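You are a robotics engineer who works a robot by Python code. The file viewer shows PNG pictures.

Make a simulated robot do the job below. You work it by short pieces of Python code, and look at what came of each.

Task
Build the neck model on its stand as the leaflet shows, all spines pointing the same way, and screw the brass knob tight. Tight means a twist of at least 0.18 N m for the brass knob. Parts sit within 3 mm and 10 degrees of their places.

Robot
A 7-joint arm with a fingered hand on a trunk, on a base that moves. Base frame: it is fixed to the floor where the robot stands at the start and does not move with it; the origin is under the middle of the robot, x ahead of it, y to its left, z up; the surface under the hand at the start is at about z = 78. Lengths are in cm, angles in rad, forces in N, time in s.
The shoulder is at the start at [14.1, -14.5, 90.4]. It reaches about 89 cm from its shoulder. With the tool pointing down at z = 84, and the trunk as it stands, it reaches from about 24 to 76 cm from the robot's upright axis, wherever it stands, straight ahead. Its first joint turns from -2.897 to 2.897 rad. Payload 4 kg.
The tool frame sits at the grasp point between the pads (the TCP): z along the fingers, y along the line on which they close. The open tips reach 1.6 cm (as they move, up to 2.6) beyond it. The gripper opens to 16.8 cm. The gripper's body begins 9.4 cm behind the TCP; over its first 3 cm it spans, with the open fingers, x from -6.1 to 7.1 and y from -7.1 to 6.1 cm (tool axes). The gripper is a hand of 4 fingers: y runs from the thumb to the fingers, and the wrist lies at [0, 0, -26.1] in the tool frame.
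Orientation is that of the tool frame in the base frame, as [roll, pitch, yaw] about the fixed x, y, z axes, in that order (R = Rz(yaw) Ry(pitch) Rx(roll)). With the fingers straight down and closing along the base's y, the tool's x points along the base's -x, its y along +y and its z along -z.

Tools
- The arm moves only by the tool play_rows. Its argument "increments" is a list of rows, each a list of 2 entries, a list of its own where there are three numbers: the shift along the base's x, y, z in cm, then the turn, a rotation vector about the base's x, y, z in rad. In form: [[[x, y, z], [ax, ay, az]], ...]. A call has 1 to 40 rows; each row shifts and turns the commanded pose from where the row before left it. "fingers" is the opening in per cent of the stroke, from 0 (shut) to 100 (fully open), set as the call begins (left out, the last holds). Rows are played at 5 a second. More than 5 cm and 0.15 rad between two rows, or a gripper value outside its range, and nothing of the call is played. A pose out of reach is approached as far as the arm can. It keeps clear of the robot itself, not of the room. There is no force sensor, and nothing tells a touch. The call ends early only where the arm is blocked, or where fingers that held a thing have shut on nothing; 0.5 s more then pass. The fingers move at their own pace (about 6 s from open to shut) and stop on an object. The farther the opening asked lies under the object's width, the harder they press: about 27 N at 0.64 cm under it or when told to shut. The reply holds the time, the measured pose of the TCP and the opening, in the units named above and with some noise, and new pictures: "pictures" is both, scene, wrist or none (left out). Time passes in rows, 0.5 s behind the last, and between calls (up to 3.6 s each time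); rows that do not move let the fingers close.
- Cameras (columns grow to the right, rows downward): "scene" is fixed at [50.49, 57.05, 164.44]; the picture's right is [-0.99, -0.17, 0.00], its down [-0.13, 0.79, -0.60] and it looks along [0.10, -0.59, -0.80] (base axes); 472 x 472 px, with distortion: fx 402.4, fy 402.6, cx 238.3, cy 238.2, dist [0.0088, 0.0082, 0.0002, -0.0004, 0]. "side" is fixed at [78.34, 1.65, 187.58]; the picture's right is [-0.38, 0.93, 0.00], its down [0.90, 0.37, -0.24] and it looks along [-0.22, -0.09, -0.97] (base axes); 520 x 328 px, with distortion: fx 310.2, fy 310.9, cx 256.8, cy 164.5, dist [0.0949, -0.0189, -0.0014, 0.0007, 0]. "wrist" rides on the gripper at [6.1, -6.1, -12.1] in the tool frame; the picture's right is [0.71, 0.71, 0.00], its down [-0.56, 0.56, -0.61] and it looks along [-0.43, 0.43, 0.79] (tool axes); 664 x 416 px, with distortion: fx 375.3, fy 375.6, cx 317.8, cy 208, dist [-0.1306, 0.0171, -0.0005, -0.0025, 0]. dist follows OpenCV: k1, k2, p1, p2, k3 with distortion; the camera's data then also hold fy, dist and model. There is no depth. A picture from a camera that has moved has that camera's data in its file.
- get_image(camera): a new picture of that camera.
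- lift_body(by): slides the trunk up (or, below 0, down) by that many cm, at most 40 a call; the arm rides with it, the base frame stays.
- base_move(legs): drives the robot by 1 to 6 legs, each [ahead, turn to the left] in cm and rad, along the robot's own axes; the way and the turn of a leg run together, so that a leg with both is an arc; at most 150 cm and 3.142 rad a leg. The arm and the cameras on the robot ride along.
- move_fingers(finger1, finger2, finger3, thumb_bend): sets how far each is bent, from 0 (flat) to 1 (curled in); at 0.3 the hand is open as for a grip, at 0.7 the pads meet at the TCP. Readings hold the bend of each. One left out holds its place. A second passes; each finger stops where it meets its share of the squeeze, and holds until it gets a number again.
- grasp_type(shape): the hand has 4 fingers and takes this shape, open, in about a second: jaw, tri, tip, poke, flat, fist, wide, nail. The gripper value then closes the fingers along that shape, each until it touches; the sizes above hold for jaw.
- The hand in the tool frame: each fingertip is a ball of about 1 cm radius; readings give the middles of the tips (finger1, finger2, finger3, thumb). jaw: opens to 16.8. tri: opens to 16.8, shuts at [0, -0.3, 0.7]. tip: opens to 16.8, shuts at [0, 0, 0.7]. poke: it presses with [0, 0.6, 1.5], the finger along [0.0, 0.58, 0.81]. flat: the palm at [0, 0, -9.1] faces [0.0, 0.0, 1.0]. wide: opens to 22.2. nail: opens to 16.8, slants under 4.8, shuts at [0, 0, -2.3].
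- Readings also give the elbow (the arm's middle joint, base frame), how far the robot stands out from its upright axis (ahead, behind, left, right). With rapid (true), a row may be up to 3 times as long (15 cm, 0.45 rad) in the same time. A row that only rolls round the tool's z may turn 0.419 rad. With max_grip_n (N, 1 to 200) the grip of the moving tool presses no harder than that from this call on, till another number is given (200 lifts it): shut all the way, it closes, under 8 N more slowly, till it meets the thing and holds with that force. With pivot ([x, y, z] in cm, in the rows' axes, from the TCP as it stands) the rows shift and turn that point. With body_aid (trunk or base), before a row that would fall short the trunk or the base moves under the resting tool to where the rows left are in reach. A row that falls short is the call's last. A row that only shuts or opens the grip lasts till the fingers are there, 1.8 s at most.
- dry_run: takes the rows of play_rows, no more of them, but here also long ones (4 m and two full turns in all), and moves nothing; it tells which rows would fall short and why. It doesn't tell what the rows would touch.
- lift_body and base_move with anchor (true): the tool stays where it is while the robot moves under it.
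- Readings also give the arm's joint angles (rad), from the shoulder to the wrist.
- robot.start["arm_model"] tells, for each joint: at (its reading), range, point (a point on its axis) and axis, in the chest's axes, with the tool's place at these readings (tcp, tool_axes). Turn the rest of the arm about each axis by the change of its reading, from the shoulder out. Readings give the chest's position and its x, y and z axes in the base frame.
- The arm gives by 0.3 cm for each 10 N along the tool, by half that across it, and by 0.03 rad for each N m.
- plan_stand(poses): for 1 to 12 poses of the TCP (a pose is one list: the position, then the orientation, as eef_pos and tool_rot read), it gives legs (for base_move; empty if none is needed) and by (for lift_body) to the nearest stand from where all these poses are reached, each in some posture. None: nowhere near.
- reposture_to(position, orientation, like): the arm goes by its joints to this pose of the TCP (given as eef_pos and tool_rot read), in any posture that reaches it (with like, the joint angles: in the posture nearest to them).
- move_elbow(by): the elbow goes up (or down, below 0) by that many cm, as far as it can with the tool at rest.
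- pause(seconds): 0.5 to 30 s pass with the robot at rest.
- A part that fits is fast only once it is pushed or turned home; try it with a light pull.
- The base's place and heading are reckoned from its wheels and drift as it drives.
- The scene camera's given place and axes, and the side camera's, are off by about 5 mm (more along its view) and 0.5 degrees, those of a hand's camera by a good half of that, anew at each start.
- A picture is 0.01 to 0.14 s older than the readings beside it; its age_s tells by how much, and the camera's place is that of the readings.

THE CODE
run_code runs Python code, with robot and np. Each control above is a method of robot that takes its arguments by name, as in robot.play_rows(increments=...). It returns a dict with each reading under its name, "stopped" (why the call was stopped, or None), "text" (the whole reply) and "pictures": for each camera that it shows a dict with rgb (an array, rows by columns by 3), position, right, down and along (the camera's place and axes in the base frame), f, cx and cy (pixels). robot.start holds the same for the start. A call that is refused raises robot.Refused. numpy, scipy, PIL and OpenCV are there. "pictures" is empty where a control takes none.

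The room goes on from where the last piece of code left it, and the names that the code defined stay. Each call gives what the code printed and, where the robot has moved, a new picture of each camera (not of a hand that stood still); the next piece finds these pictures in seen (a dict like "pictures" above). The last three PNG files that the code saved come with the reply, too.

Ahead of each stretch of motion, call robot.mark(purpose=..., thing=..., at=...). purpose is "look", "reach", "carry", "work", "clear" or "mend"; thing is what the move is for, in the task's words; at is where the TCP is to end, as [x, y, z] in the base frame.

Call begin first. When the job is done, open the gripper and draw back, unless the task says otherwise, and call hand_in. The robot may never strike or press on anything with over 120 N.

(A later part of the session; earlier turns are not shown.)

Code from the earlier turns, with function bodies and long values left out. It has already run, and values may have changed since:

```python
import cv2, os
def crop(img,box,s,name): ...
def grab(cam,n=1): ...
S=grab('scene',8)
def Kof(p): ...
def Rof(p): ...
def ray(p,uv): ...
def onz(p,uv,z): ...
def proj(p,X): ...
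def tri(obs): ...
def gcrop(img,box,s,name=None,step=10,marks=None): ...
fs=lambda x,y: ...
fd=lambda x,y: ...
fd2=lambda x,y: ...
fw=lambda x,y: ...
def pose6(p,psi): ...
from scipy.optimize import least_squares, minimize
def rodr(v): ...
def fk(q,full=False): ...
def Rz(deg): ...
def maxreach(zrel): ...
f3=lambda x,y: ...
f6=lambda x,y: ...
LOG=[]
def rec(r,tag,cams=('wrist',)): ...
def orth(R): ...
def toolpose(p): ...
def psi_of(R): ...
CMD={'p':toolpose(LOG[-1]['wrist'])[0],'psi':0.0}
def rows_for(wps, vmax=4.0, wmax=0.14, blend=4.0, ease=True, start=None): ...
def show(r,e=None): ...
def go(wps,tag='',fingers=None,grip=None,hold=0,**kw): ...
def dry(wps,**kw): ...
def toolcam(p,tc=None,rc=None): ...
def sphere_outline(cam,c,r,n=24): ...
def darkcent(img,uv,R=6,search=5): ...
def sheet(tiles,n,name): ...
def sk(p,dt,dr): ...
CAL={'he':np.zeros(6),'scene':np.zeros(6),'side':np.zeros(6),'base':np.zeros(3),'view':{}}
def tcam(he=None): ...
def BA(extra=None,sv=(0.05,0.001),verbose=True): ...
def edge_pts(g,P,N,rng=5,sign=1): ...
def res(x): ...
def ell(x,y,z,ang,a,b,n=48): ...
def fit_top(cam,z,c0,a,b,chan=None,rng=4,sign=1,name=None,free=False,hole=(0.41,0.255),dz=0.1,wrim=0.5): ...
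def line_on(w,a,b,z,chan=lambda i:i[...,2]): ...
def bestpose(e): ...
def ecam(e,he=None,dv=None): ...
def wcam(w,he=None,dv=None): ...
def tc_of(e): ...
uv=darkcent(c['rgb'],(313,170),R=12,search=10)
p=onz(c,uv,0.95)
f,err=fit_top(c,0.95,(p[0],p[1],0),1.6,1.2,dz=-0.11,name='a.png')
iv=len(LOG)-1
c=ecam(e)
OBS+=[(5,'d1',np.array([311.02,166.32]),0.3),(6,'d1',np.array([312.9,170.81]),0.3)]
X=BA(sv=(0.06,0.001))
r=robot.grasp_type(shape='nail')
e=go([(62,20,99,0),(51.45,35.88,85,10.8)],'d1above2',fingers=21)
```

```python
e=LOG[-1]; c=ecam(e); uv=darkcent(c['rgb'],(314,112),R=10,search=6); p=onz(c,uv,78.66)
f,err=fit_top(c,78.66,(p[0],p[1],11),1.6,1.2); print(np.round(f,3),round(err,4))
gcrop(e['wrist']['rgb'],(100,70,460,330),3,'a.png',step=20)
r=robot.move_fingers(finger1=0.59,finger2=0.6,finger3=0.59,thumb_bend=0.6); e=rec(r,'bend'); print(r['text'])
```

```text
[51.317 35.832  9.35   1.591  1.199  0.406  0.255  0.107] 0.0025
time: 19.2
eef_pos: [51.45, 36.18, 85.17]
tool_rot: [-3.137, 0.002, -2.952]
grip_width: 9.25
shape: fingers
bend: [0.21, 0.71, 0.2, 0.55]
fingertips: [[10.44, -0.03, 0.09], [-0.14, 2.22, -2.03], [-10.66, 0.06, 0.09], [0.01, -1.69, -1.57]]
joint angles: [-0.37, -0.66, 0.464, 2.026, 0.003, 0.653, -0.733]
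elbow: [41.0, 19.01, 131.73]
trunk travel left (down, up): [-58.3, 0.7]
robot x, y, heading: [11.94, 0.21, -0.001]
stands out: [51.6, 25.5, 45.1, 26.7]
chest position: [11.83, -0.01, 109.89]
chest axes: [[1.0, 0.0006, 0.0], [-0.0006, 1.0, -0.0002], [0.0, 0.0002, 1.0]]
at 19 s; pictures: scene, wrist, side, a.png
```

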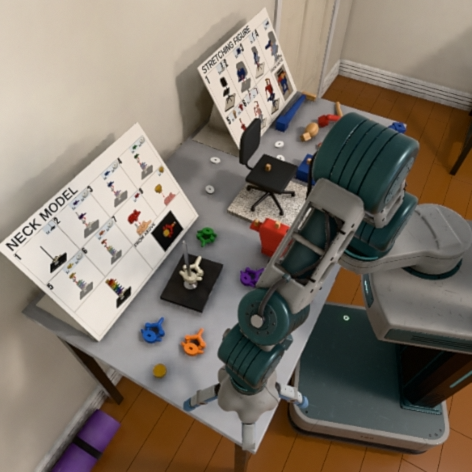

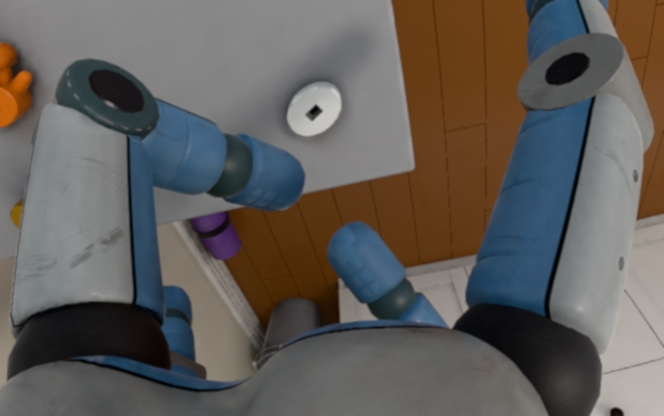

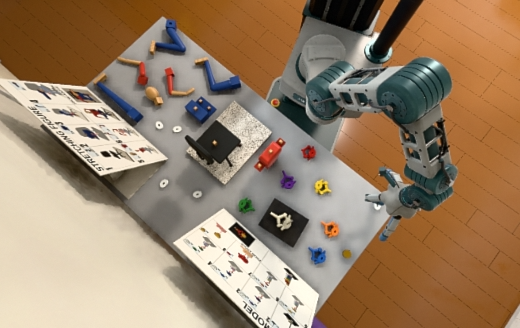

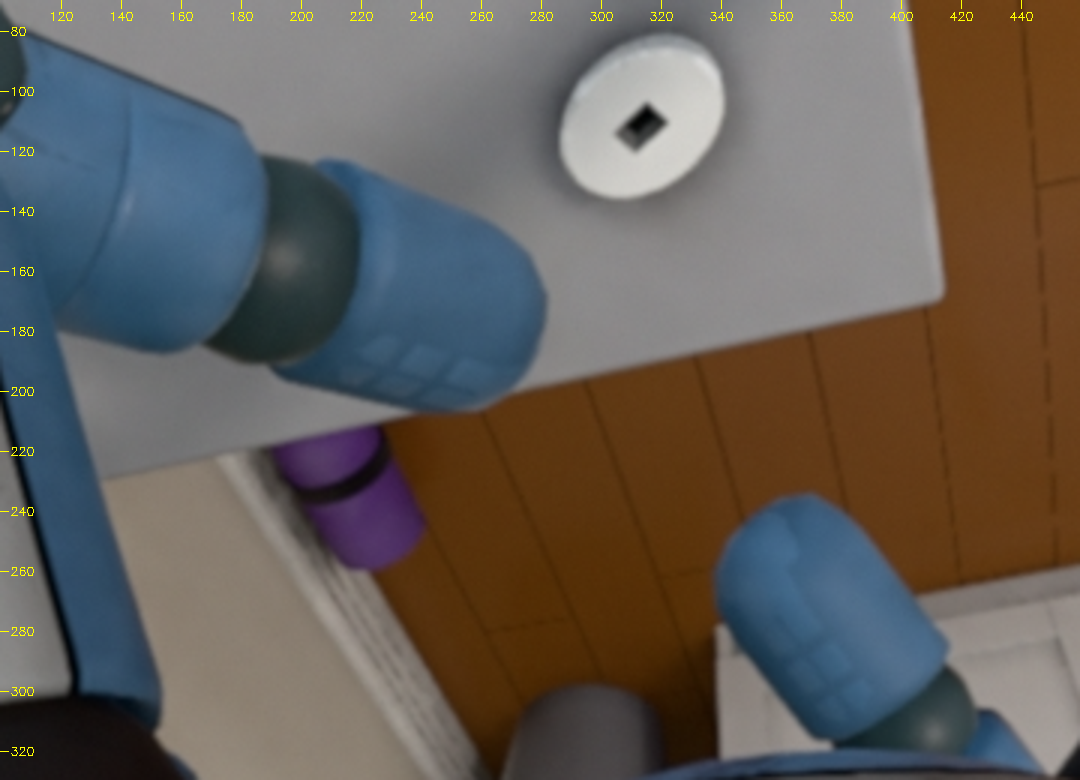

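```python
def sync(e=None,z=True):
    e=e or LOG[-1]; p,R=bestpose(e); CMD['p']=np.r_[p[:2],p[2] if z else CMD['p'][2]]; CMD['psi']=psi_of(R)
sync()
e=go([(51.32,35.83,82,9.6)],'d1above3',vmax=0.5,hold=2)
print(e['r']['text'])
```

```text
t=21.7 eef=[51.33 35.78 81.92] w=4.75 q=[-0.37 -0.66  0.55  2.04 -0.    0.55 -0.71]
  cam-tcp=[51.34 35.69 81.85] psi=9.40 tilt=[-0.06  0.33] cmd=[51.32 35.83 82.  ] 9.6 trunk=[-58.3, 0.7]
time: 21.7
eef_pos: [51.33, 35.78, 81.92]
tool_rot: [3.137, 0.001, -2.979]
grip_width: 4.75
shape: fingers
bend: [0.48, 0.73, 0.46, 0.6]
fingertips: [[5.39, 0.03, 1.3], [-0.08, 1.3, -1.16], [-5.72, 0.0, 1.54], [0.03, -2.96, 0.62]]
joint angles: [-0.367, -0.656, 0.545, 2.042, -0.003, 0.55, -0.71]
elbow: [41.82, 20.05, 130.6]
joints allow a turn about the tool's z of: [4.014, -2.269]
trunk travel left (down, up): [-58.3, 0.7]
robot x, y, heading: [11.94, 0.21, -0.001]
stands out: [47.7, 25.5, 43.6, 26.7]
chest position: [11.83, -0.01, 109.89]
chest axes: [[1.0, 0.0006, 0.0], [-0.0006, 1.0, -0.0002], [0.0, 0.0002, 1.0]]
at 22 s; pictures: scene, wrist, side
```

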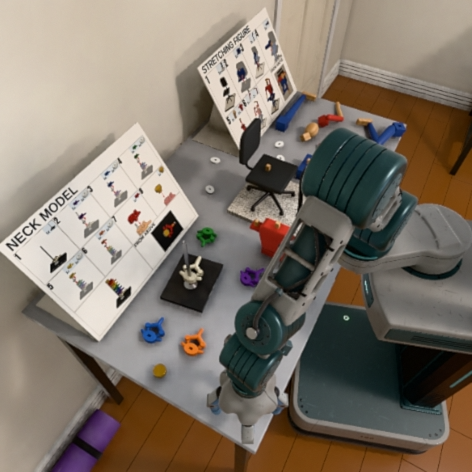

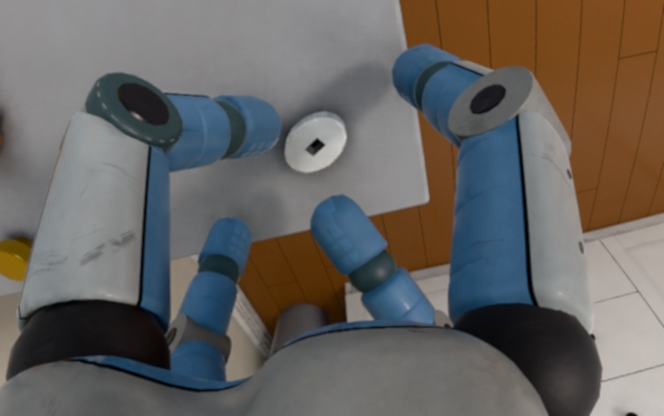

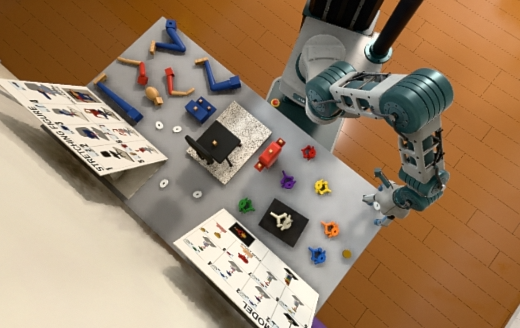

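```python
for i in range(3):
    r=robot.pause(seconds=1.0); print(r['time'],r['bend'],r['fingertips'],r['grip_width'])
    if max(abs(np.array(r['bend'])-0.595))<0.02: break
e=rec(r,'bend2')
```

```text
22.7 [0.52, 0.7, 0.48, 0.6] [[4.48, 0.0, 1.21], [0.05, 1.75, -0.51], [-5.27, 0.05, 1.52], [0.03, -2.96, 0.62]] 3.91
23.7 [0.56, 0.66, 0.48, 0.6] [[3.58, 0.0, 0.87], [0.04, 2.2, 0.16], [-5.27, 0.05, 1.52], [0.03, -2.96, 0.62]] 3.32
24.7 [0.59, 0.63, 0.48, 0.6] [[3.31, 0.02, 0.67], [-0.02, 2.65, 0.4], [-5.27, 0.05, 1.52], [0.03, -2.96, 0.62]] 3.0
at 25 s; pictures: scene, wrist, side
```

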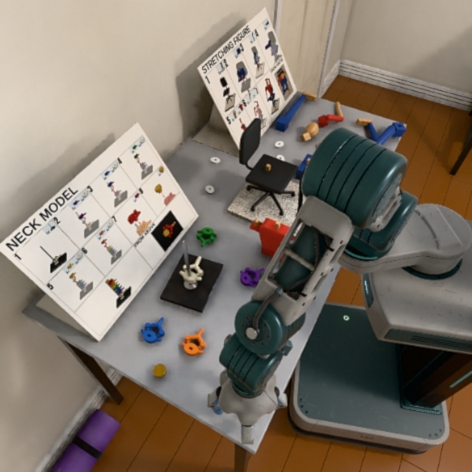

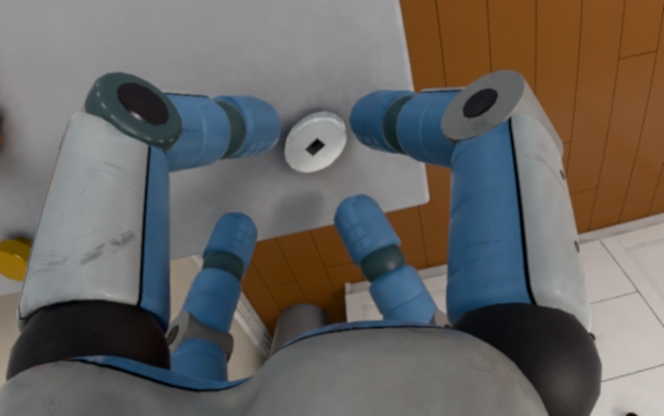

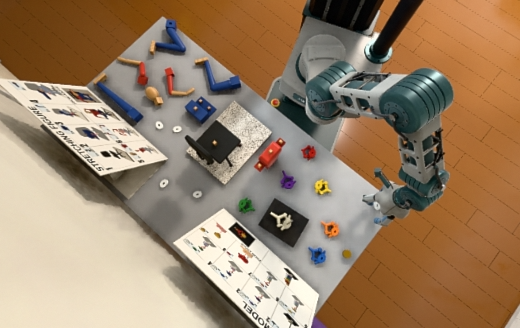

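```python
Z=[[[0,0,0],[0,0,0]]]
def fing(r): print('t=%.1f'%r['time'],r['shape'],'w',r['grip_width'],r['bend'],r['fingertips'],'z',r['eef_pos'][2],r['stopped'])
r=robot.play_rows(increments=[[[0,0.05,-0.3],[0,0,0]]],fingers=26); fing(r); e=rec(r,'back')
```

```text
t=25.4 nail w 5.29 [0.06, 0.63, 0.06, 0.45] [[12.21, -0.02, -1.09], [-0.04, 3.3, -1.91], [-12.29, -0.02, -1.23], [0.07, -3.41, -1.58]] z 81.66 None
at 26 s; pictures: scene, wrist, side
```

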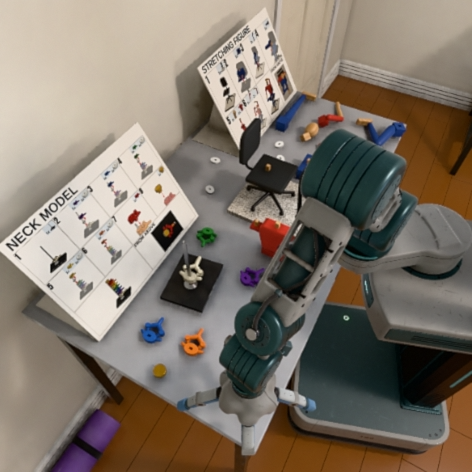

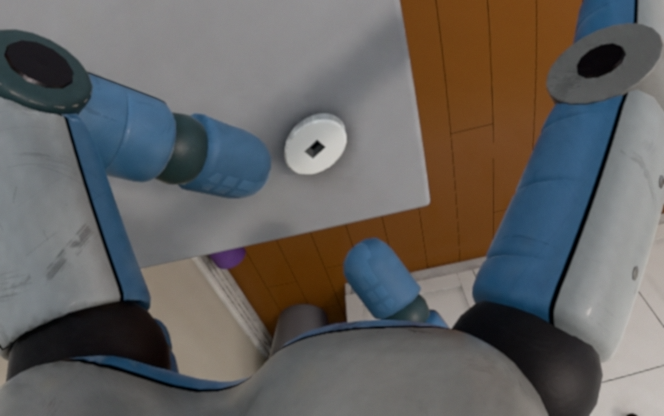

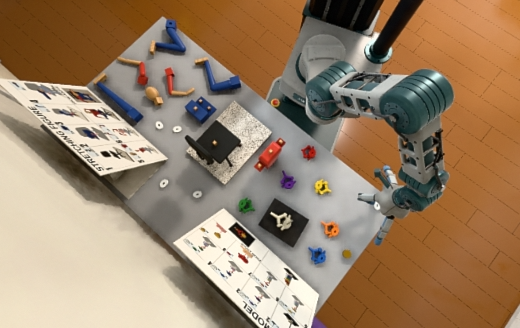

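```python
r=robot.grasp_type(shape='jaw'); fing(r); e=rec(r,'jaw'); sync()
e=go([(51.32,35.83,80.4,9.6)],'d1pre',fingers=24,grip=10,vmax=0.25,hold=1); fing(e['r'])
```

```text
t=26.5 jaw w 16.71 [0.29, 0.31, 0.29, 0.3] [[9.37, -0.06, 0.69], [-0.01, 9.15, 0.65], [-9.53, -0.02, 0.66], [-0.03, -9.16, 0.85]] z 81.66 None
t=30.0 eef=[51.21 35.83 80.67] w=4.06 q=[-0.37 -0.66  0.59  2.04 -0.    0.51 -0.72]
  cam-tcp=[51.36 35.83 80.4 ] psi=9.96 tilt=[-0.01  0.26] cmd=[51.32 35.83 80.4 ] 9.6 trunk=[-58.3, 0.7]
t=30.0 jaw w 4.06 [0.6, 0.6, 0.6, 0.6] [[2.87, 0.1, 0.66], [0.08, 3.04, 0.66], [-2.97, 0.03, 0.69], [0.01, -3.05, 0.6]] z 80.67 None
at 30 s; pictures: scene, wrist, side
```

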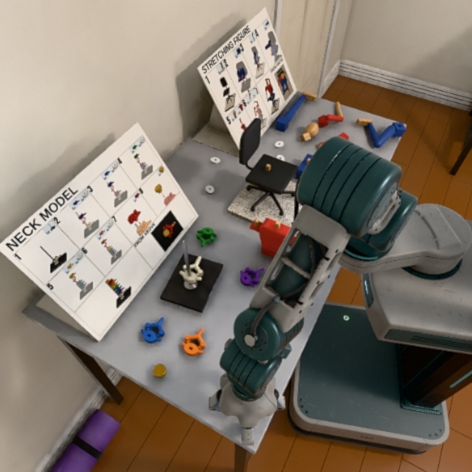

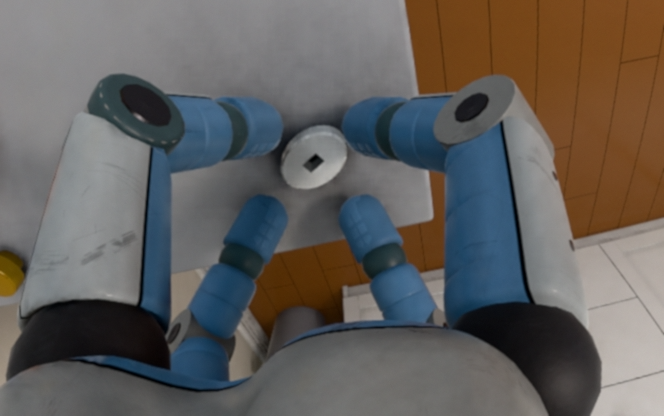

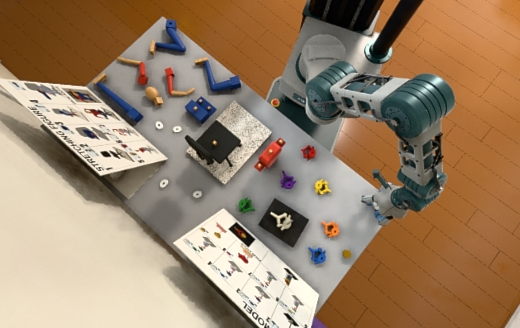

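```python
def inhand(e,z=1.0,uv0=(313,170),ang=0,ab=(1.6,1.2),name=None,search=12,chan=None,wrim=0.5,dz=-0.11):
    c=tc_of(e); uv=darkcent(c['rgb'],uv0,R=12,search=search); p=onz(c,uv,z)
    f,err=fit_top(c,z,(p[0],p[1],ang),*ab,dz=dz,name=name,chan=chan,wrim=wrim)
    print('inhand',np.round(f,3),round(err,4),'uv',np.round(proj(c,[f[0],f[1],z]),2)); return f
sync(); f=inhand(LOG[-1],z=CMD['p'][2]-78.68,uv0=(314,163))
e=go([(51.34,35.85,79.55,9.6)],'d1touch2',vmax=1); fing(e['r']); f=inhand(e)
e=go([(51.34,35.85,79.58,9.6)],'d1grip2',fingers=0,grip=4,hold=4); fing(e['r']); f=inhand(e,name='a.png')
```

```text
inhand [-0.031  0.031 -0.6    1.613  1.199  0.408  0.256 -0.108] 0.0022 uv [312.94 162.79]
t=30.8 eef=[51.25 35.83 79.76] w=4.09 q=[-0.37 -0.65  0.61  2.03 -0.    0.49 -0.72]
  cam-tcp=[51.34 35.72 79.63] psi=9.76 tilt=[-0.01  0.32] cmd=[51.34 35.85 79.55] 9.6 trunk=[-58.3, 0.7]
t=30.8 jaw w 4.09 [0.61, 0.6, 0.6, 0.6] [[2.87, 0.1, 0.66], [0.01, 2.85, 0.8], [-2.97, 0.03, 0.69], [0.03, -2.86, 0.64]] z 79.76 None
inhand [-0.002 -0.05  -0.277  1.607  1.2    0.408  0.255 -0.111] 0.0024 uv [311.84 171.69]
t=33.0 eef=[51.32 36.1  79.87] w=2.42 q=[-0.37 -0.65  0.61  2.03  0.    0.49 -0.71]
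  cam-tcp=[51.14 35.82 79.68] psi=9.58 tilt=[0.09 0.25] cmd=[51.34 35.85 79.58] 9.6 trunk=[-58.3, 0.7]
t=33.0 jaw w 2.42 [0.64, 0.66, 0.64, 0.64] [[2.35, -0.02, 0.6], [0.03, 1.8, 0.58], [-2.32, 0.03, 0.61], [0.01, -1.92, 0.59]] z 79.87 None
inhand [-0.009 -0.122 -0.751  1.6    1.203  0.406  0.255 -0.109] 0.0028 uv [310.47 170.74]
at 33 s; pictures: scene, wrist, side, a.png
```

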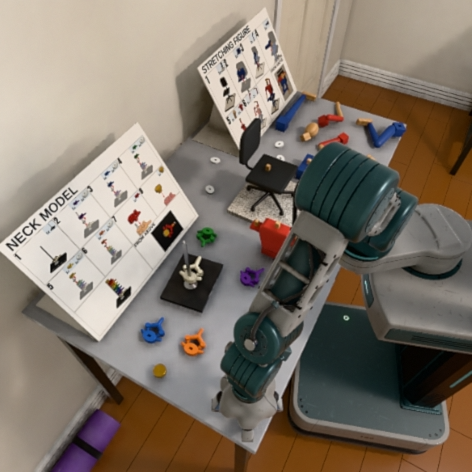

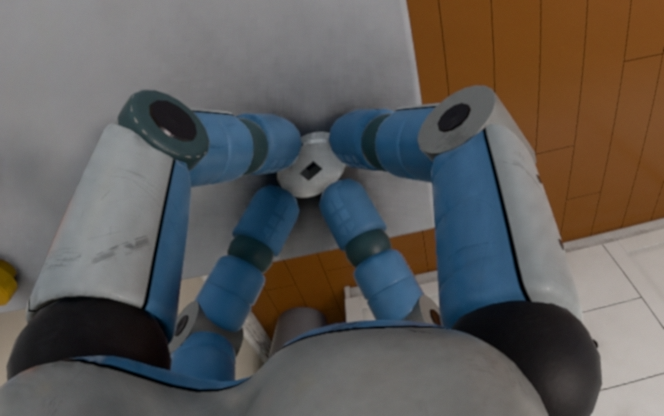

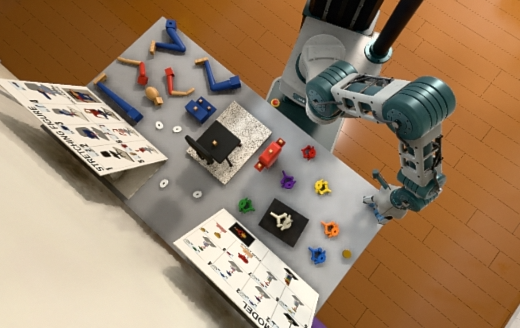

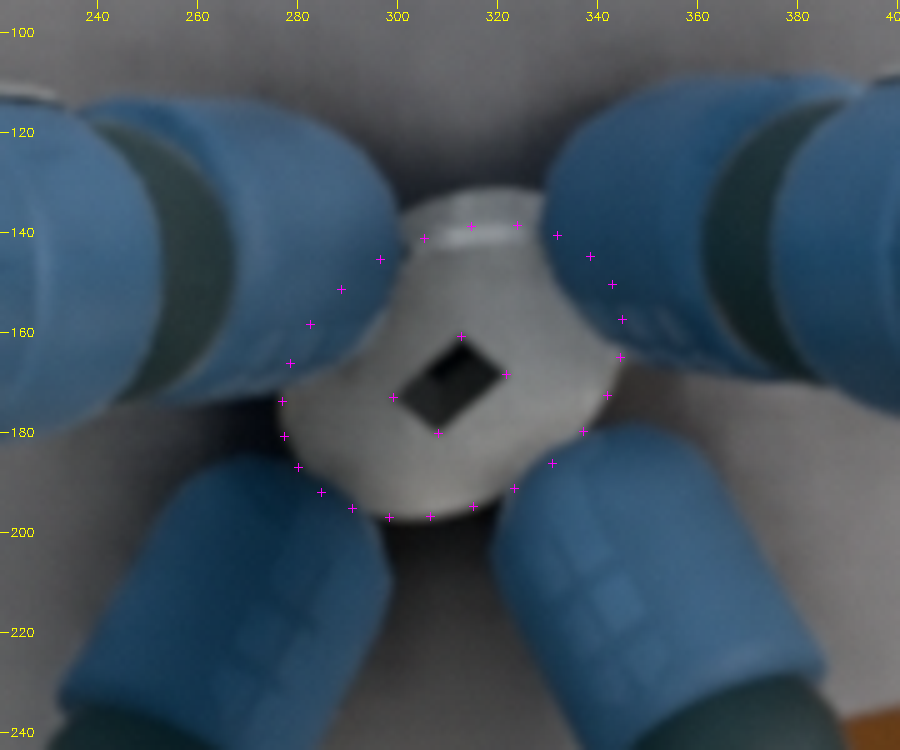

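```python
e=go([(51.34,35.85,80.9,9.6)],'d1lift2',vmax=0.7,ease=False); fing(e['r']); f=inhand(e,name='a.png')
```

```text
t=33.9 eef=[51.27 35.96 80.87] w=2.05 q=[-0.37 -0.66  0.58  2.04  0.    0.52 -0.71]
  cam-tcp=[51.34 35.95 80.86] psi=9.54 tilt=[0.08 0.21] cmd=[51.34 35.85 80.9 ] 9.6 trunk=[-58.3, 0.7]
t=33.9 jaw w 2.05 [0.67, 0.69, 0.68, 0.65] [[1.53, 0.01, 0.43], [0.0, 1.26, 0.39], [-1.66, -0.05, 0.43], [0.02, -1.61, 0.53]] z 80.87 None
inhand [ 0.449 -0.512 -0.959  1.786  1.346  0.387  0.241 -0.443] 0.0093 uv [311.52 158.04]
at 34 s; pictures: scene, wrist, side, a.png
```

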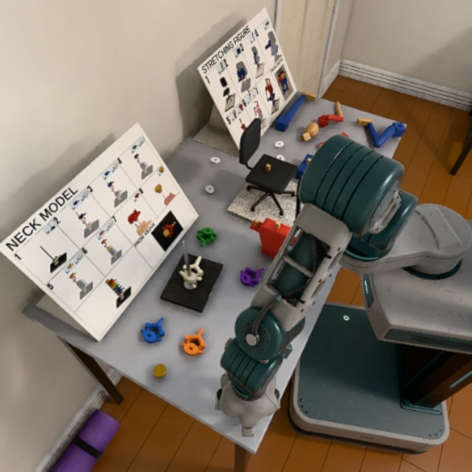

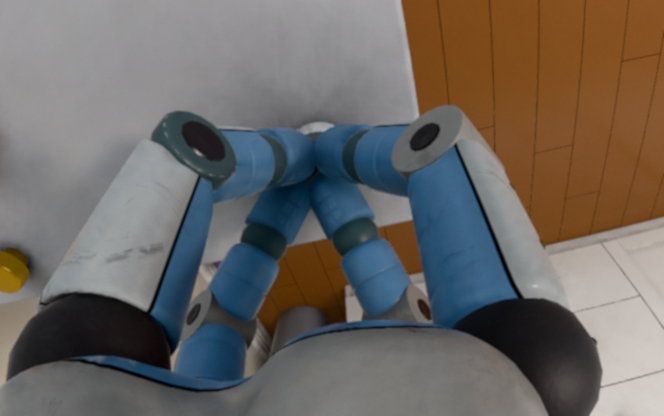

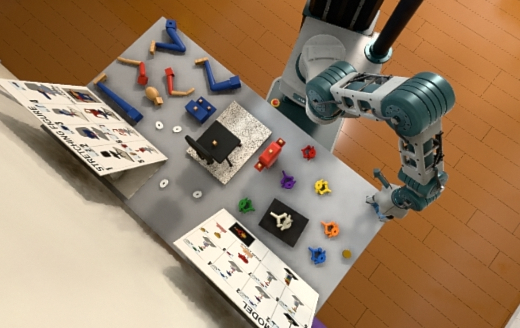

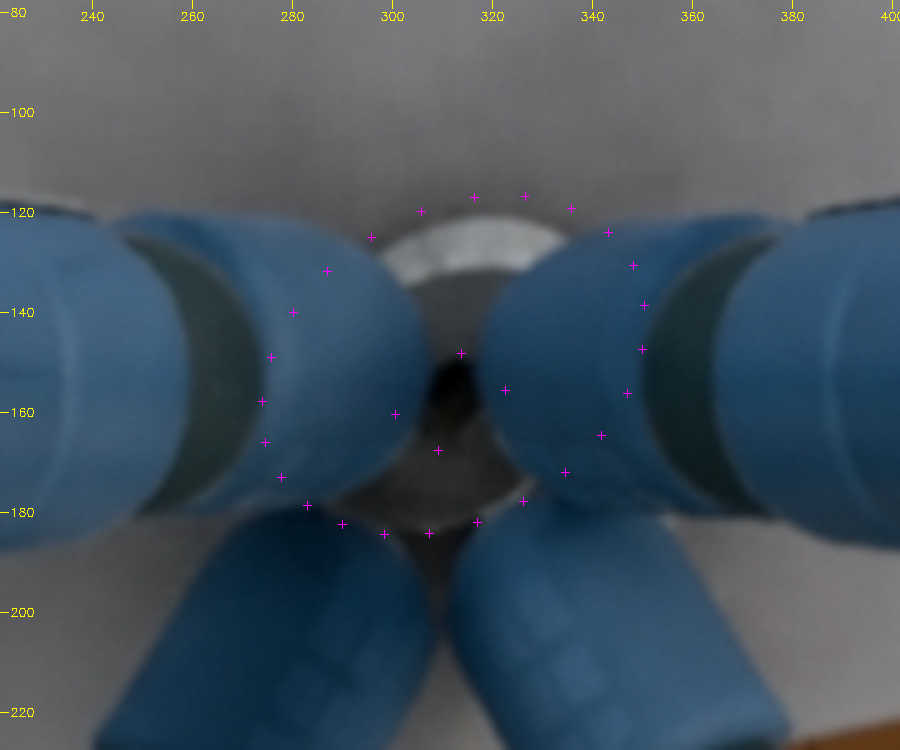

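```python
for i,e in enumerate(LOG): print(i,e['tag'],e['r']['fingertips'])
def tip_edges(e,k,he,r=1.05,span=75,rng=7):
    c=tcam(he); f=np.array(e['r']['fingertips'][k]); u=np.r_[f[:2],0]/np.linalg.norm(f[:2])
    sl=np.radians(60 if f[2]<-1 else 35 if np.linalg.norm(f[:2])<5 else 5)
    ax=-u*np.sin(sl)+np.array([0,0,np.cos(sl)])
    P=sphere_outline(c,f,r,48); m=proj(c,f); d=proj(c,f+0.1*ax)-m; d/=np.linalg.norm(d)
    N=P-m; N/=np.linalg.norm(N,axis=1)[:,None]; ok=N@d>np.cos(np.radians(span))
    img=e['wrist']['rgb'].astype(float); g=(img[...,2]-img[...,0])/(img.sum(2)+20); g=np.clip(g,0,1)
    Q,st=edge_pts(g,P[ok],N[ok],rng); return Q
he=CAL['he'].copy()
use=[(4,0),(4,1),(4,2),(4,3),(5,0),(5,1),(5,2),(5,3),(0,1),(0,2),(9,1),(9,3),(10,1),(10,3),(11,0),(11,1),(11,2),(11,3),(12,0),(12,1),(12,2),(13,1),(13,3),(16,0),(16,1),(16,2),(16,3),(17,0),(17,1),(17,2),(17,3),(18,0),(18,3),(7,0),(7,1),(7,2),(7,3)]
for it in range(2):
    EP=[tip_edges(LOG[i],k,he) for i,k in use]
    def res(x,ret=False):
        h=CAL['he'].copy(); h[:3]=x[:3]; c=tcam(h); out=[]
        for (i,k),P in zip(use,EP):
            f=np.array(LOG[i]['r']['fingertips'][k]); u=np.r_[f[:2],0]/np.linalg.norm(f[:2]); C=f+u*x[3]
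            d=ray(c,P); out.append((np.linalg.norm(np.cross(d,C-c['position']),axis=1)-x[4]))
        return out if ret else np.concatenate(out)
    s=least_squares(res,[0,0,0,0,1],loss='soft_l1',f_scale=0.05); print(np.round(s.x,3),np.std(s.fun)); he[:3]=s.x[:3]
print([(u,round(float(np.mean(o)),2)) for u,o in zip(use,res(s.x,True))])
tiles=[]
for i in (4,9,11,17):
    mk=np.vstack([sphere_outline(tcam(he),np.array(f)+np.r_[f[:2],0]/np.linalg.norm(f[:2])*s.x[3],s.x[4]) for f in LOG[i]['r']['fingertips']])
    tiles.append(gcrop(LOG[i]['wrist']['rgb'],(195,35,445,295),3,marks=mk,step=0))
sheet(tiles,2,'a.png')
```

```text
0 start [[9.34, -0.04, 0.73], [0.0, 9.34, 0.73], [-9.3, -0.04, 0.67], [0.03, -9.29, 0.66]]
1 lift [[9.34, -0.04, 0.73], [0.0, 9.34, 0.73], [-9.3, -0.04, 0.67], [0.03, -9.29, 0.66]]
2 base [[9.34, -0.04, 0.73], [0.0, 9.34, 0.73], [-9.3, -0.04, 0.67], [0.03, -9.29, 0.66]]
3 way1 [[9.34, -0.04, 0.73], [0.0, 9.34, 0.73], [-9.3, -0.04, 0.67], [0.03, -9.29, 0.66]]
4 d1above [[4.33, 0.06, 0.73], [-0.02, 4.15, 0.7], [-4.32, -0.07, 0.72], [0.01, -4.35, 0.63]]
5 d1down [[3.34, 0.0, 0.65], [-0.12, 3.24, 0.59], [-3.38, 0.04, 0.7], [-0.01, -3.25, 0.75]]
6 d1touch [[3.34, 0.0, 0.65], [0.03, 3.17, 0.6], [-3.38, 0.04, 0.7], [-0.06, -3.3, 0.59]]
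7 d1grip [[2.51, -0.03, 0.7], [-0.02, 2.14, 0.76], [-2.29, 0.02, 0.69], [-0.02, -1.83, 0.67]]
8 d1hover [[1.27, -0.01, 0.73], [-0.05, 0.92, 0.73], [-1.18, 0.04, 0.91], [0.02, -0.9, 0.82]]
9 d1above2 [[12.48, -0.01, -1.31], [0.04, 2.78, -2.29], [-12.43, -0.02, -1.29], [0.01, -2.72, -2.3]]
10 bend [[10.44, -0.03, 0.09], [-0.14, 2.22, -2.03], [-10.66, 0.06, 0.09], [0.01, -1.69, -1.57]]
11 d1above3 [[5.39, 0.03, 1.3], [-0.08, 1.3, -1.16], [-5.72, 0.0, 1.54], [0.03, -2.96, 0.62]]
12 bend2 [[3.31, 0.02, 0.67], [-0.02, 2.65, 0.4], [-5.27, 0.05, 1.52], [0.03, -2.96, 0.62]]
13 back [[12.21, -0.02, -1.09], [-0.04, 3.3, -1.91], [-12.29, -0.02, -1.23], [0.07, -3.41, -1.58]]
14 jaw [[9.37, -0.06, 0.69], [-0.01, 9.15, 0.65], [-9.53, -0.02, 0.66], [-0.03, -9.16, 0.85]]
15 d1pre [[2.87, 0.1, 0.66], [0.08, 3.04, 0.66], [-2.97, 0.03, 0.69], [0.01, -3.05, 0.6]]
16 d1touch2 [[2.87, 0.1, 0.66], [0.01, 2.85, 0.8], [-2.97, 0.03, 0.69], [0.03, -2.86, 0.64]]
17 d1grip2 [[2.35, -0.02, 0.6], [0.03, 1.8, 0.58], [-2.32, 0.03, 0.61], [0.01, -1.92, 0.59]]
18 d1lift2 [[1.53, 0.01, 0.43], [0.0, 1.26, 0.39], [-1.66, -0.05, 0.43], [0.02, -1.61, 0.53]]
[-0.12   0.38   0.126  0.131  1.046] 0.075620800358204
[-0.123  0.386  0.124  0.13   1.041] 0.07093651485753681
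[((4, 0), 0.04), ((4, 1), -0.1), ((4, 2), -0.02), ((4, 3), 0.04), ((5, 0), 0.03), ((5, 1), 0.04), ((5, 2), 0.03), ((5, 3), -0.02), ((0, 1), -0.03), ((0, 2), -0.0), ((9, 1), 0.02), ((9, 3), 0.02), ((10, 1), 0.05), ((10, 3), -0.04), ((11, 0), 0.0), ((11, 1), 0.03), ((11, 2), -0.04), ((11, 3), -0.06), ((12, 0), -0.01), ((12, 1), -0.04), ((12, 2), -0.03), ((13, 1), 0.02), ((13, 3), 0.11), ((16, 0), 0.01), ((16, 1), -0.08), ((16, 2), 0.0), ((16, 3), 0.03), ((17, 0), 0.03), ((17, 1), 0.04), ((17, 2), 0.08), ((17, 3), -0.03), ((18, 0), -0.04), ((18, 3), 0.01), ((7, 0), -0.01), ((7, 1), 0.04), ((7, 2), 0.05), ((7, 3), 0.0)]
at 34 s; pictures: a.png
```

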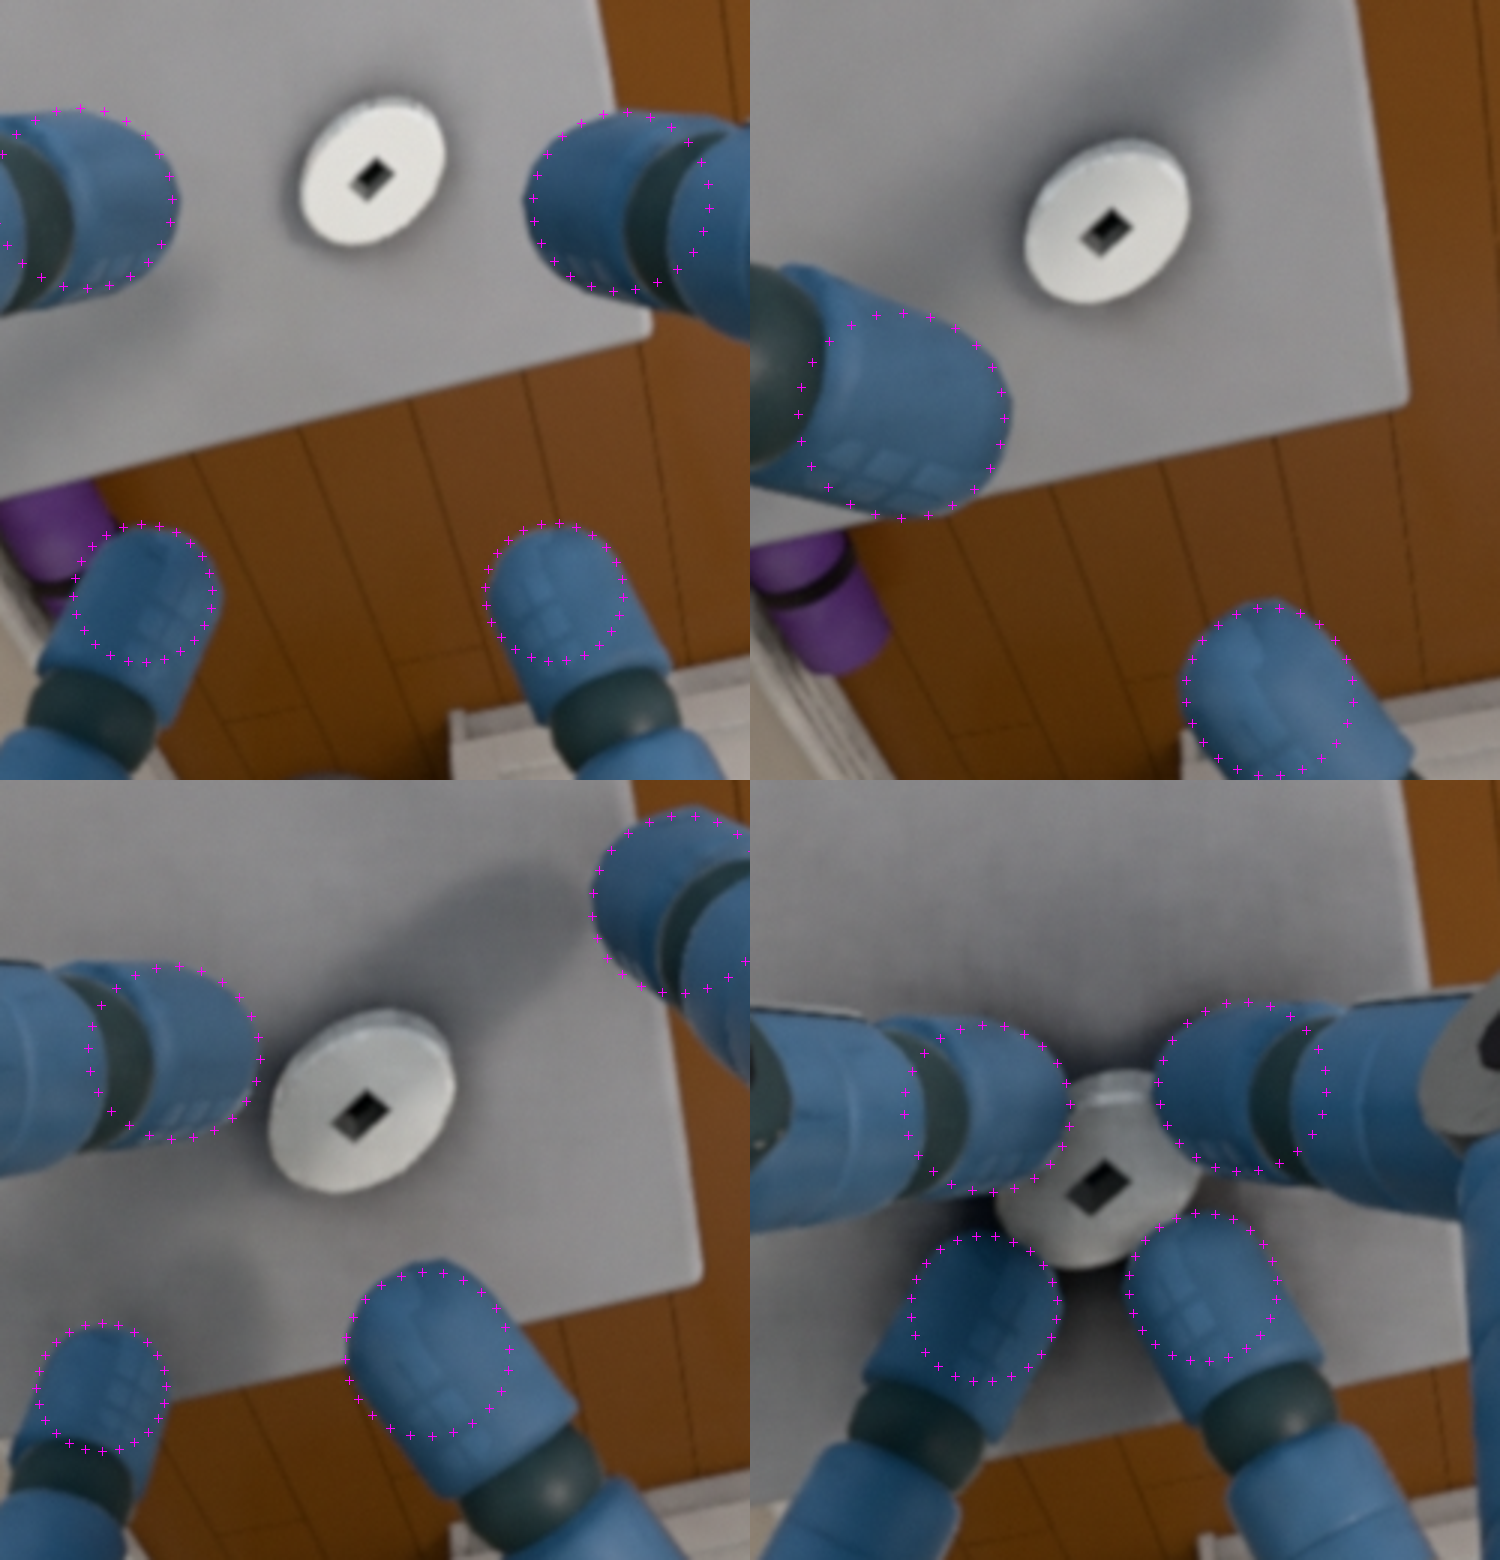

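```python
HEPRI=[np.r_[-0.11,0.37,0.11,CAL['he'][3:]],np.array([.05,.05,.08,.002,.002,.002])]
X=BA(sv=(0.06,0.001),verbose=False); print(np.round(CAL['he'],3),{k:np.round(v,2) for k,v in X.items()})
sync()
e=go([(51.27,35.95,80.8,9.6)],'d1open3',fingers=24,grip=15,hold=3); fing(e['r'])
f=inhand(e,z=bestpose(e)[0][2]-X['d1'][2],uv0=(312,159))
```

```text
[-0.108  0.375  0.111 -0.002 -0.001 -0.004] {'blue': array([75.22, 23.78, 79.33]), 'd1': array([51.42, 35.84, 78.56]), 'd2': array([ 71.16, -23.47,  78.56]), 'd3': array([ 71.95, -36.05,  78.56]), 'd4': array([ 51.95, -40.35,  78.56]), 'd5': array([ 53.01, -47.11,  78.56]), 'green': array([68.45, -7.63, 79.3 ]), 'orange': array([65.35, 25.17, 79.27]), 'purple': array([56.19,  5.39, 79.28]), 'red': array([42.16,  9.03, 79.28]), 't1': array([69.16,  9.04, 82.67]), 'tip': array([69.16,  9.04, 96.47]), 'yellow': array([52.43, 14.92, 79.3 ])}
t=35.3 eef=[51.25 35.96 80.8 ] w=3.88 q=[-0.37 -0.66  0.58  2.04  0.    0.52 -0.71]
  cam-tcp=[51.2  35.84 80.7 ] psi=9.55 tilt=[0.08 0.04] cmd=[51.27 35.95 80.8 ] 9.6 trunk=[-58.3, 0.7]
t=35.3 jaw w 3.88 [0.61, 0.6, 0.6, 0.61] [[2.85, 0.02, 0.75], [0.02, 3.01, 0.66], [-2.9, 0.01, 0.69], [-0.02, -2.98, 0.73]] z 80.8 None
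inhand [-0.179  0.024  0.605  1.609  1.208  0.409  0.257 -0.109] 0.0024 uv [310.06 159.87]
at 35 s; pictures: scene, wrist, side
```

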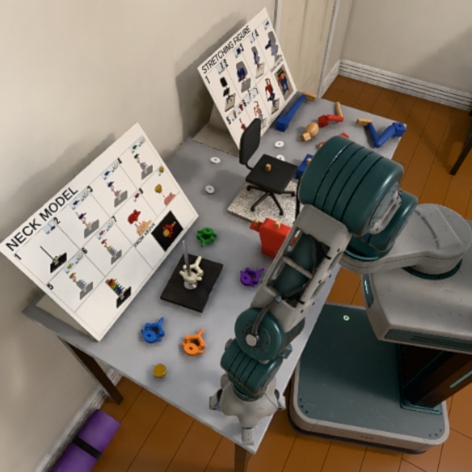

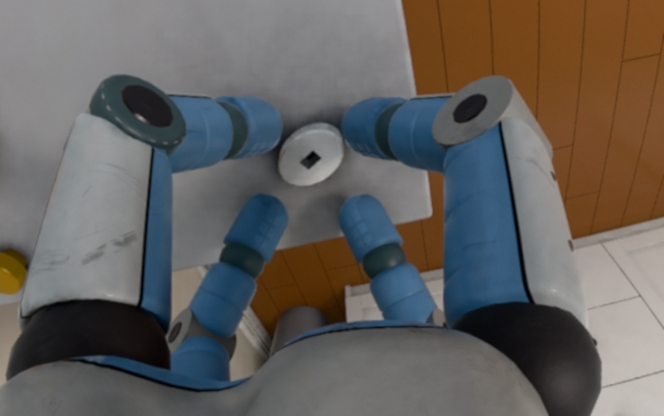

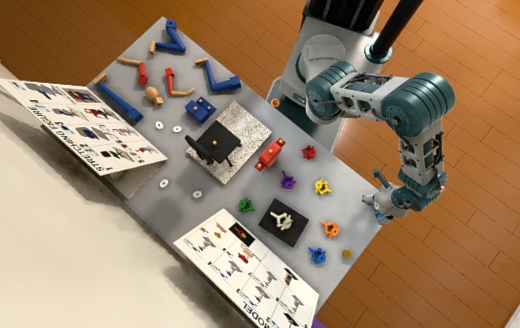

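```python
sync(); p,R=bestpose(LOG[-1]); t=p+R@[f[0],f[1],0]
e=go([(t[0],t[1],80.0,10),(t[0],t[1],78.95,10)],'d1touch3',vmax=1); fing(e['r']); f=inhand(e)
```

```text
t=36.3 eef=[51.39 36.1  79.8 ] w=4.03 q=[-0.37 -0.65  0.62  2.02  0.    0.5  -0.72]
  cam-tcp=[51.41 36.04 79.67] psi=9.99 tilt=[0.21 0.16] cmd=[51.42 35.92 78.95] 10.0 trunk=[-58.3, 0.7]
t=36.3 jaw w 4.03 [0.61, 0.6, 0.61, 0.6] [[2.85, 0.02, 0.75], [0.02, 3.01, 0.66], [-2.9, 0.01, 0.69], [-0.02, -2.98, 0.73]] z 79.8 None
inhand [ 0.128 -0.162  0.447  1.586  1.191  0.407  0.255 -0.112] 0.0031 uv [311.65 167.21]
at 36 s; pictures: scene, wrist, side
```

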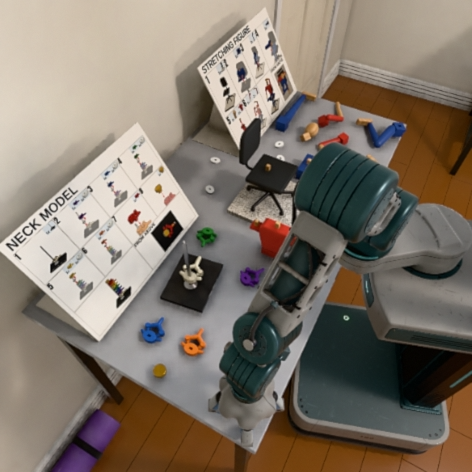

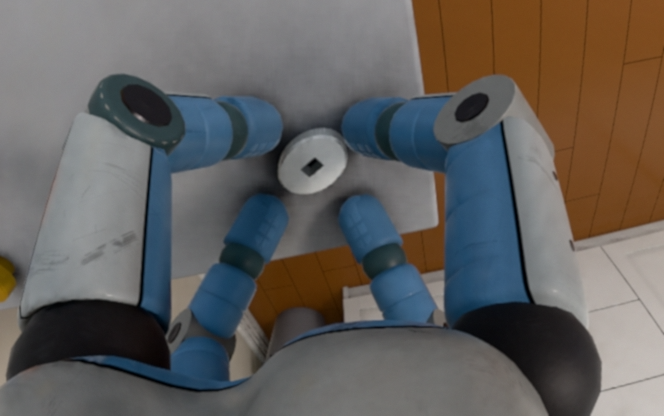

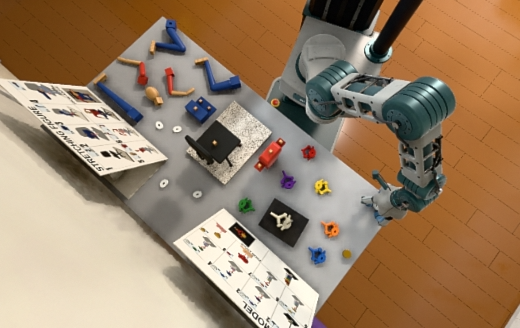

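```python
def shift(a,b,box):
    x0,y0,x1,y1=box; A=a[y0:y1,x0:x1].astype(np.float32).mean(2); B=b[y0-6:y1+6,x0-6:x1+6].astype(np.float32).mean(2)
    M=np.float32([[1,0,6],[0,1,6]])
    try: cc,M=cv2.findTransformECC(A,B,M,cv2.MOTION_TRANSLATION,(3,100,1e-6),None,3)
    except Exception: return None
    return np.round(M[:,2]-6,2),round(cc,3)
for nm,bx in(('thumb',(205,105,250,150)),('f1',(370,105,420,150)),('f2',(365,240,405,290)),('f3',(218,240,258,290))):
    print(nm,shift(LOG[-2]['wrist']['rgb'],LOG[-1]['wrist']['rgb'],bx))
e=go([(*CMD['p'],CMD['psi'])],'d1grip3',fingers=0,grip=15,hold=3); fing(e['r']); f=inhand(e,name='a.png')
```

```text
thumb (array([-0.29,  0.27], dtype=float32), 0.997)
f1 (array([ 0.83, -0.17], dtype=float32), 0.996)
f2 (array([0.11, 0.51], dtype=float32), 0.997)
f3 (array([-0.51,  0.38], dtype=float32), 0.984)
t=38.3 eef=[51.47 36.12 79.62] w=2.69 q=[-0.37 -0.65  0.62  2.02  0.    0.5  -0.72]
  cam-tcp=[51.54 35.98 79.49] psi=9.90 tilt=[0.33 0.14] cmd=[51.42 35.92 78.95] 10.0 trunk=[-58.3, 0.7]
t=38.3 jaw w 2.69 [0.64, 0.67, 0.64, 0.64] [[2.35, 0.01, 0.5], [0.02, 1.7, 0.53], [-2.16, -0.05, 0.67], [0.02, -2.03, 0.46]] z 79.62 None
inhand [-0.008 -0.054  0.218  1.612  1.203  0.409  0.255 -0.109] 0.0028 uv [311.19 170.84]
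at 38 s; pictures: scene, wrist, side, a.png
```

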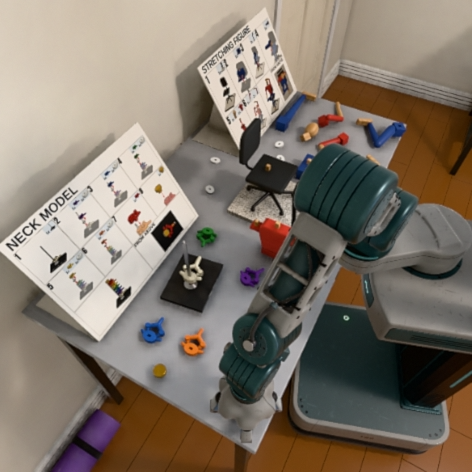

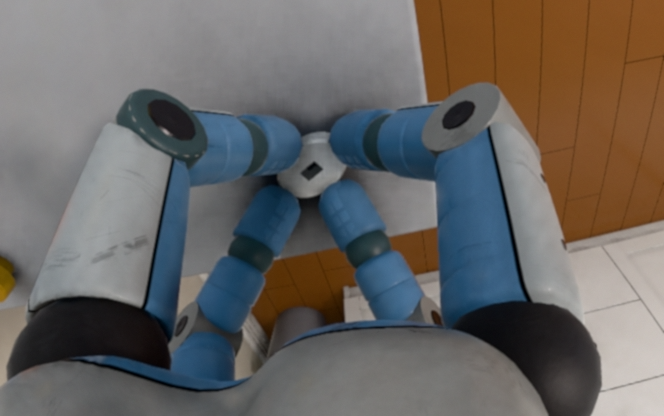

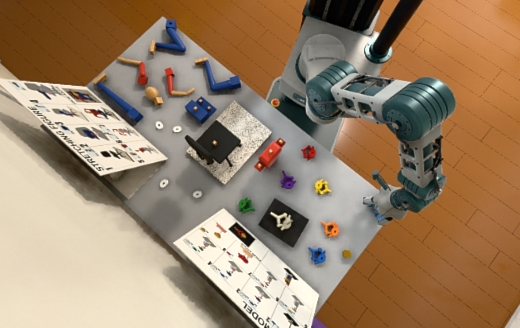

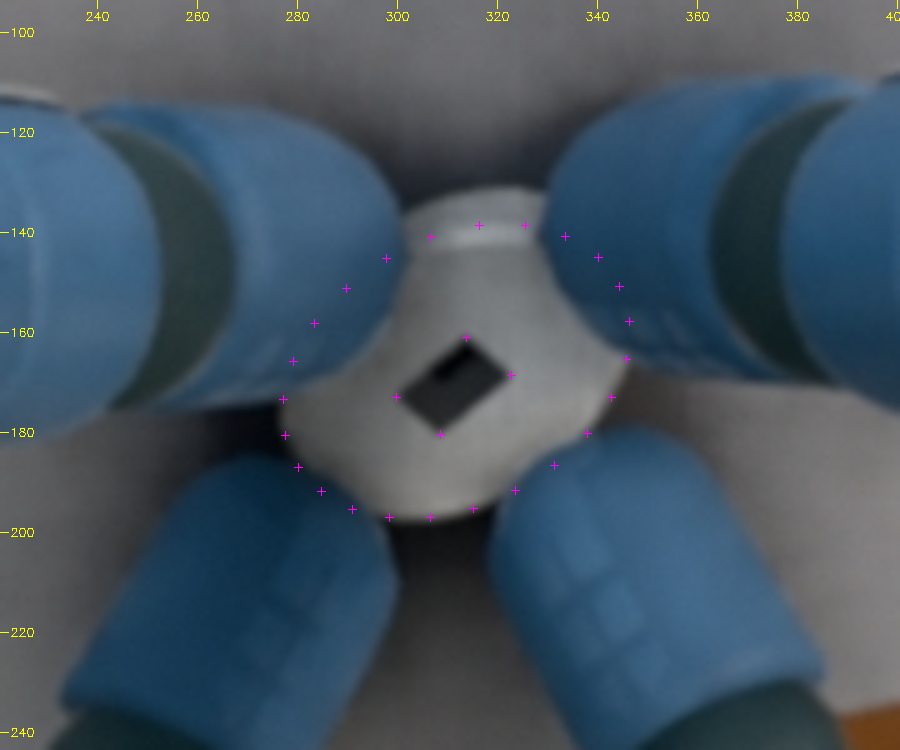

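```python
e=go([(*CMD['p'][:2],80.1,CMD['psi'])],'d1lift3',vmax=0.4,ease=False); fing(e['r']); f=inhand(e,name='a.png')
```

```text
t=39.4 eef=[51.34 35.9  80.22] w=2.29 q=[-0.37 -0.65  0.6   2.03  0.    0.51 -0.72]
  cam-tcp=[51.46 35.84 80.22] psi=10.08 tilt=[0.11 0.11] cmd=[51.42 35.92 80.1 ] 10.0 trunk=[-58.3, 0.7]
t=39.4 jaw w 2.29 [0.67, 0.7, 0.68, 0.65] [[1.77, 0.05, 0.42], [-0.1, 1.19, 0.35], [-1.53, 0.04, 0.33], [-0.04, -1.52, 0.4]] z 80.22 None
inhand [ 0.381 -0.242 -4.668  1.655  1.236  0.388  0.254 -0.119] 0.0093 uv [314.64 162.23]
at 40 s; pictures: scene, wrist, side, a.png
```

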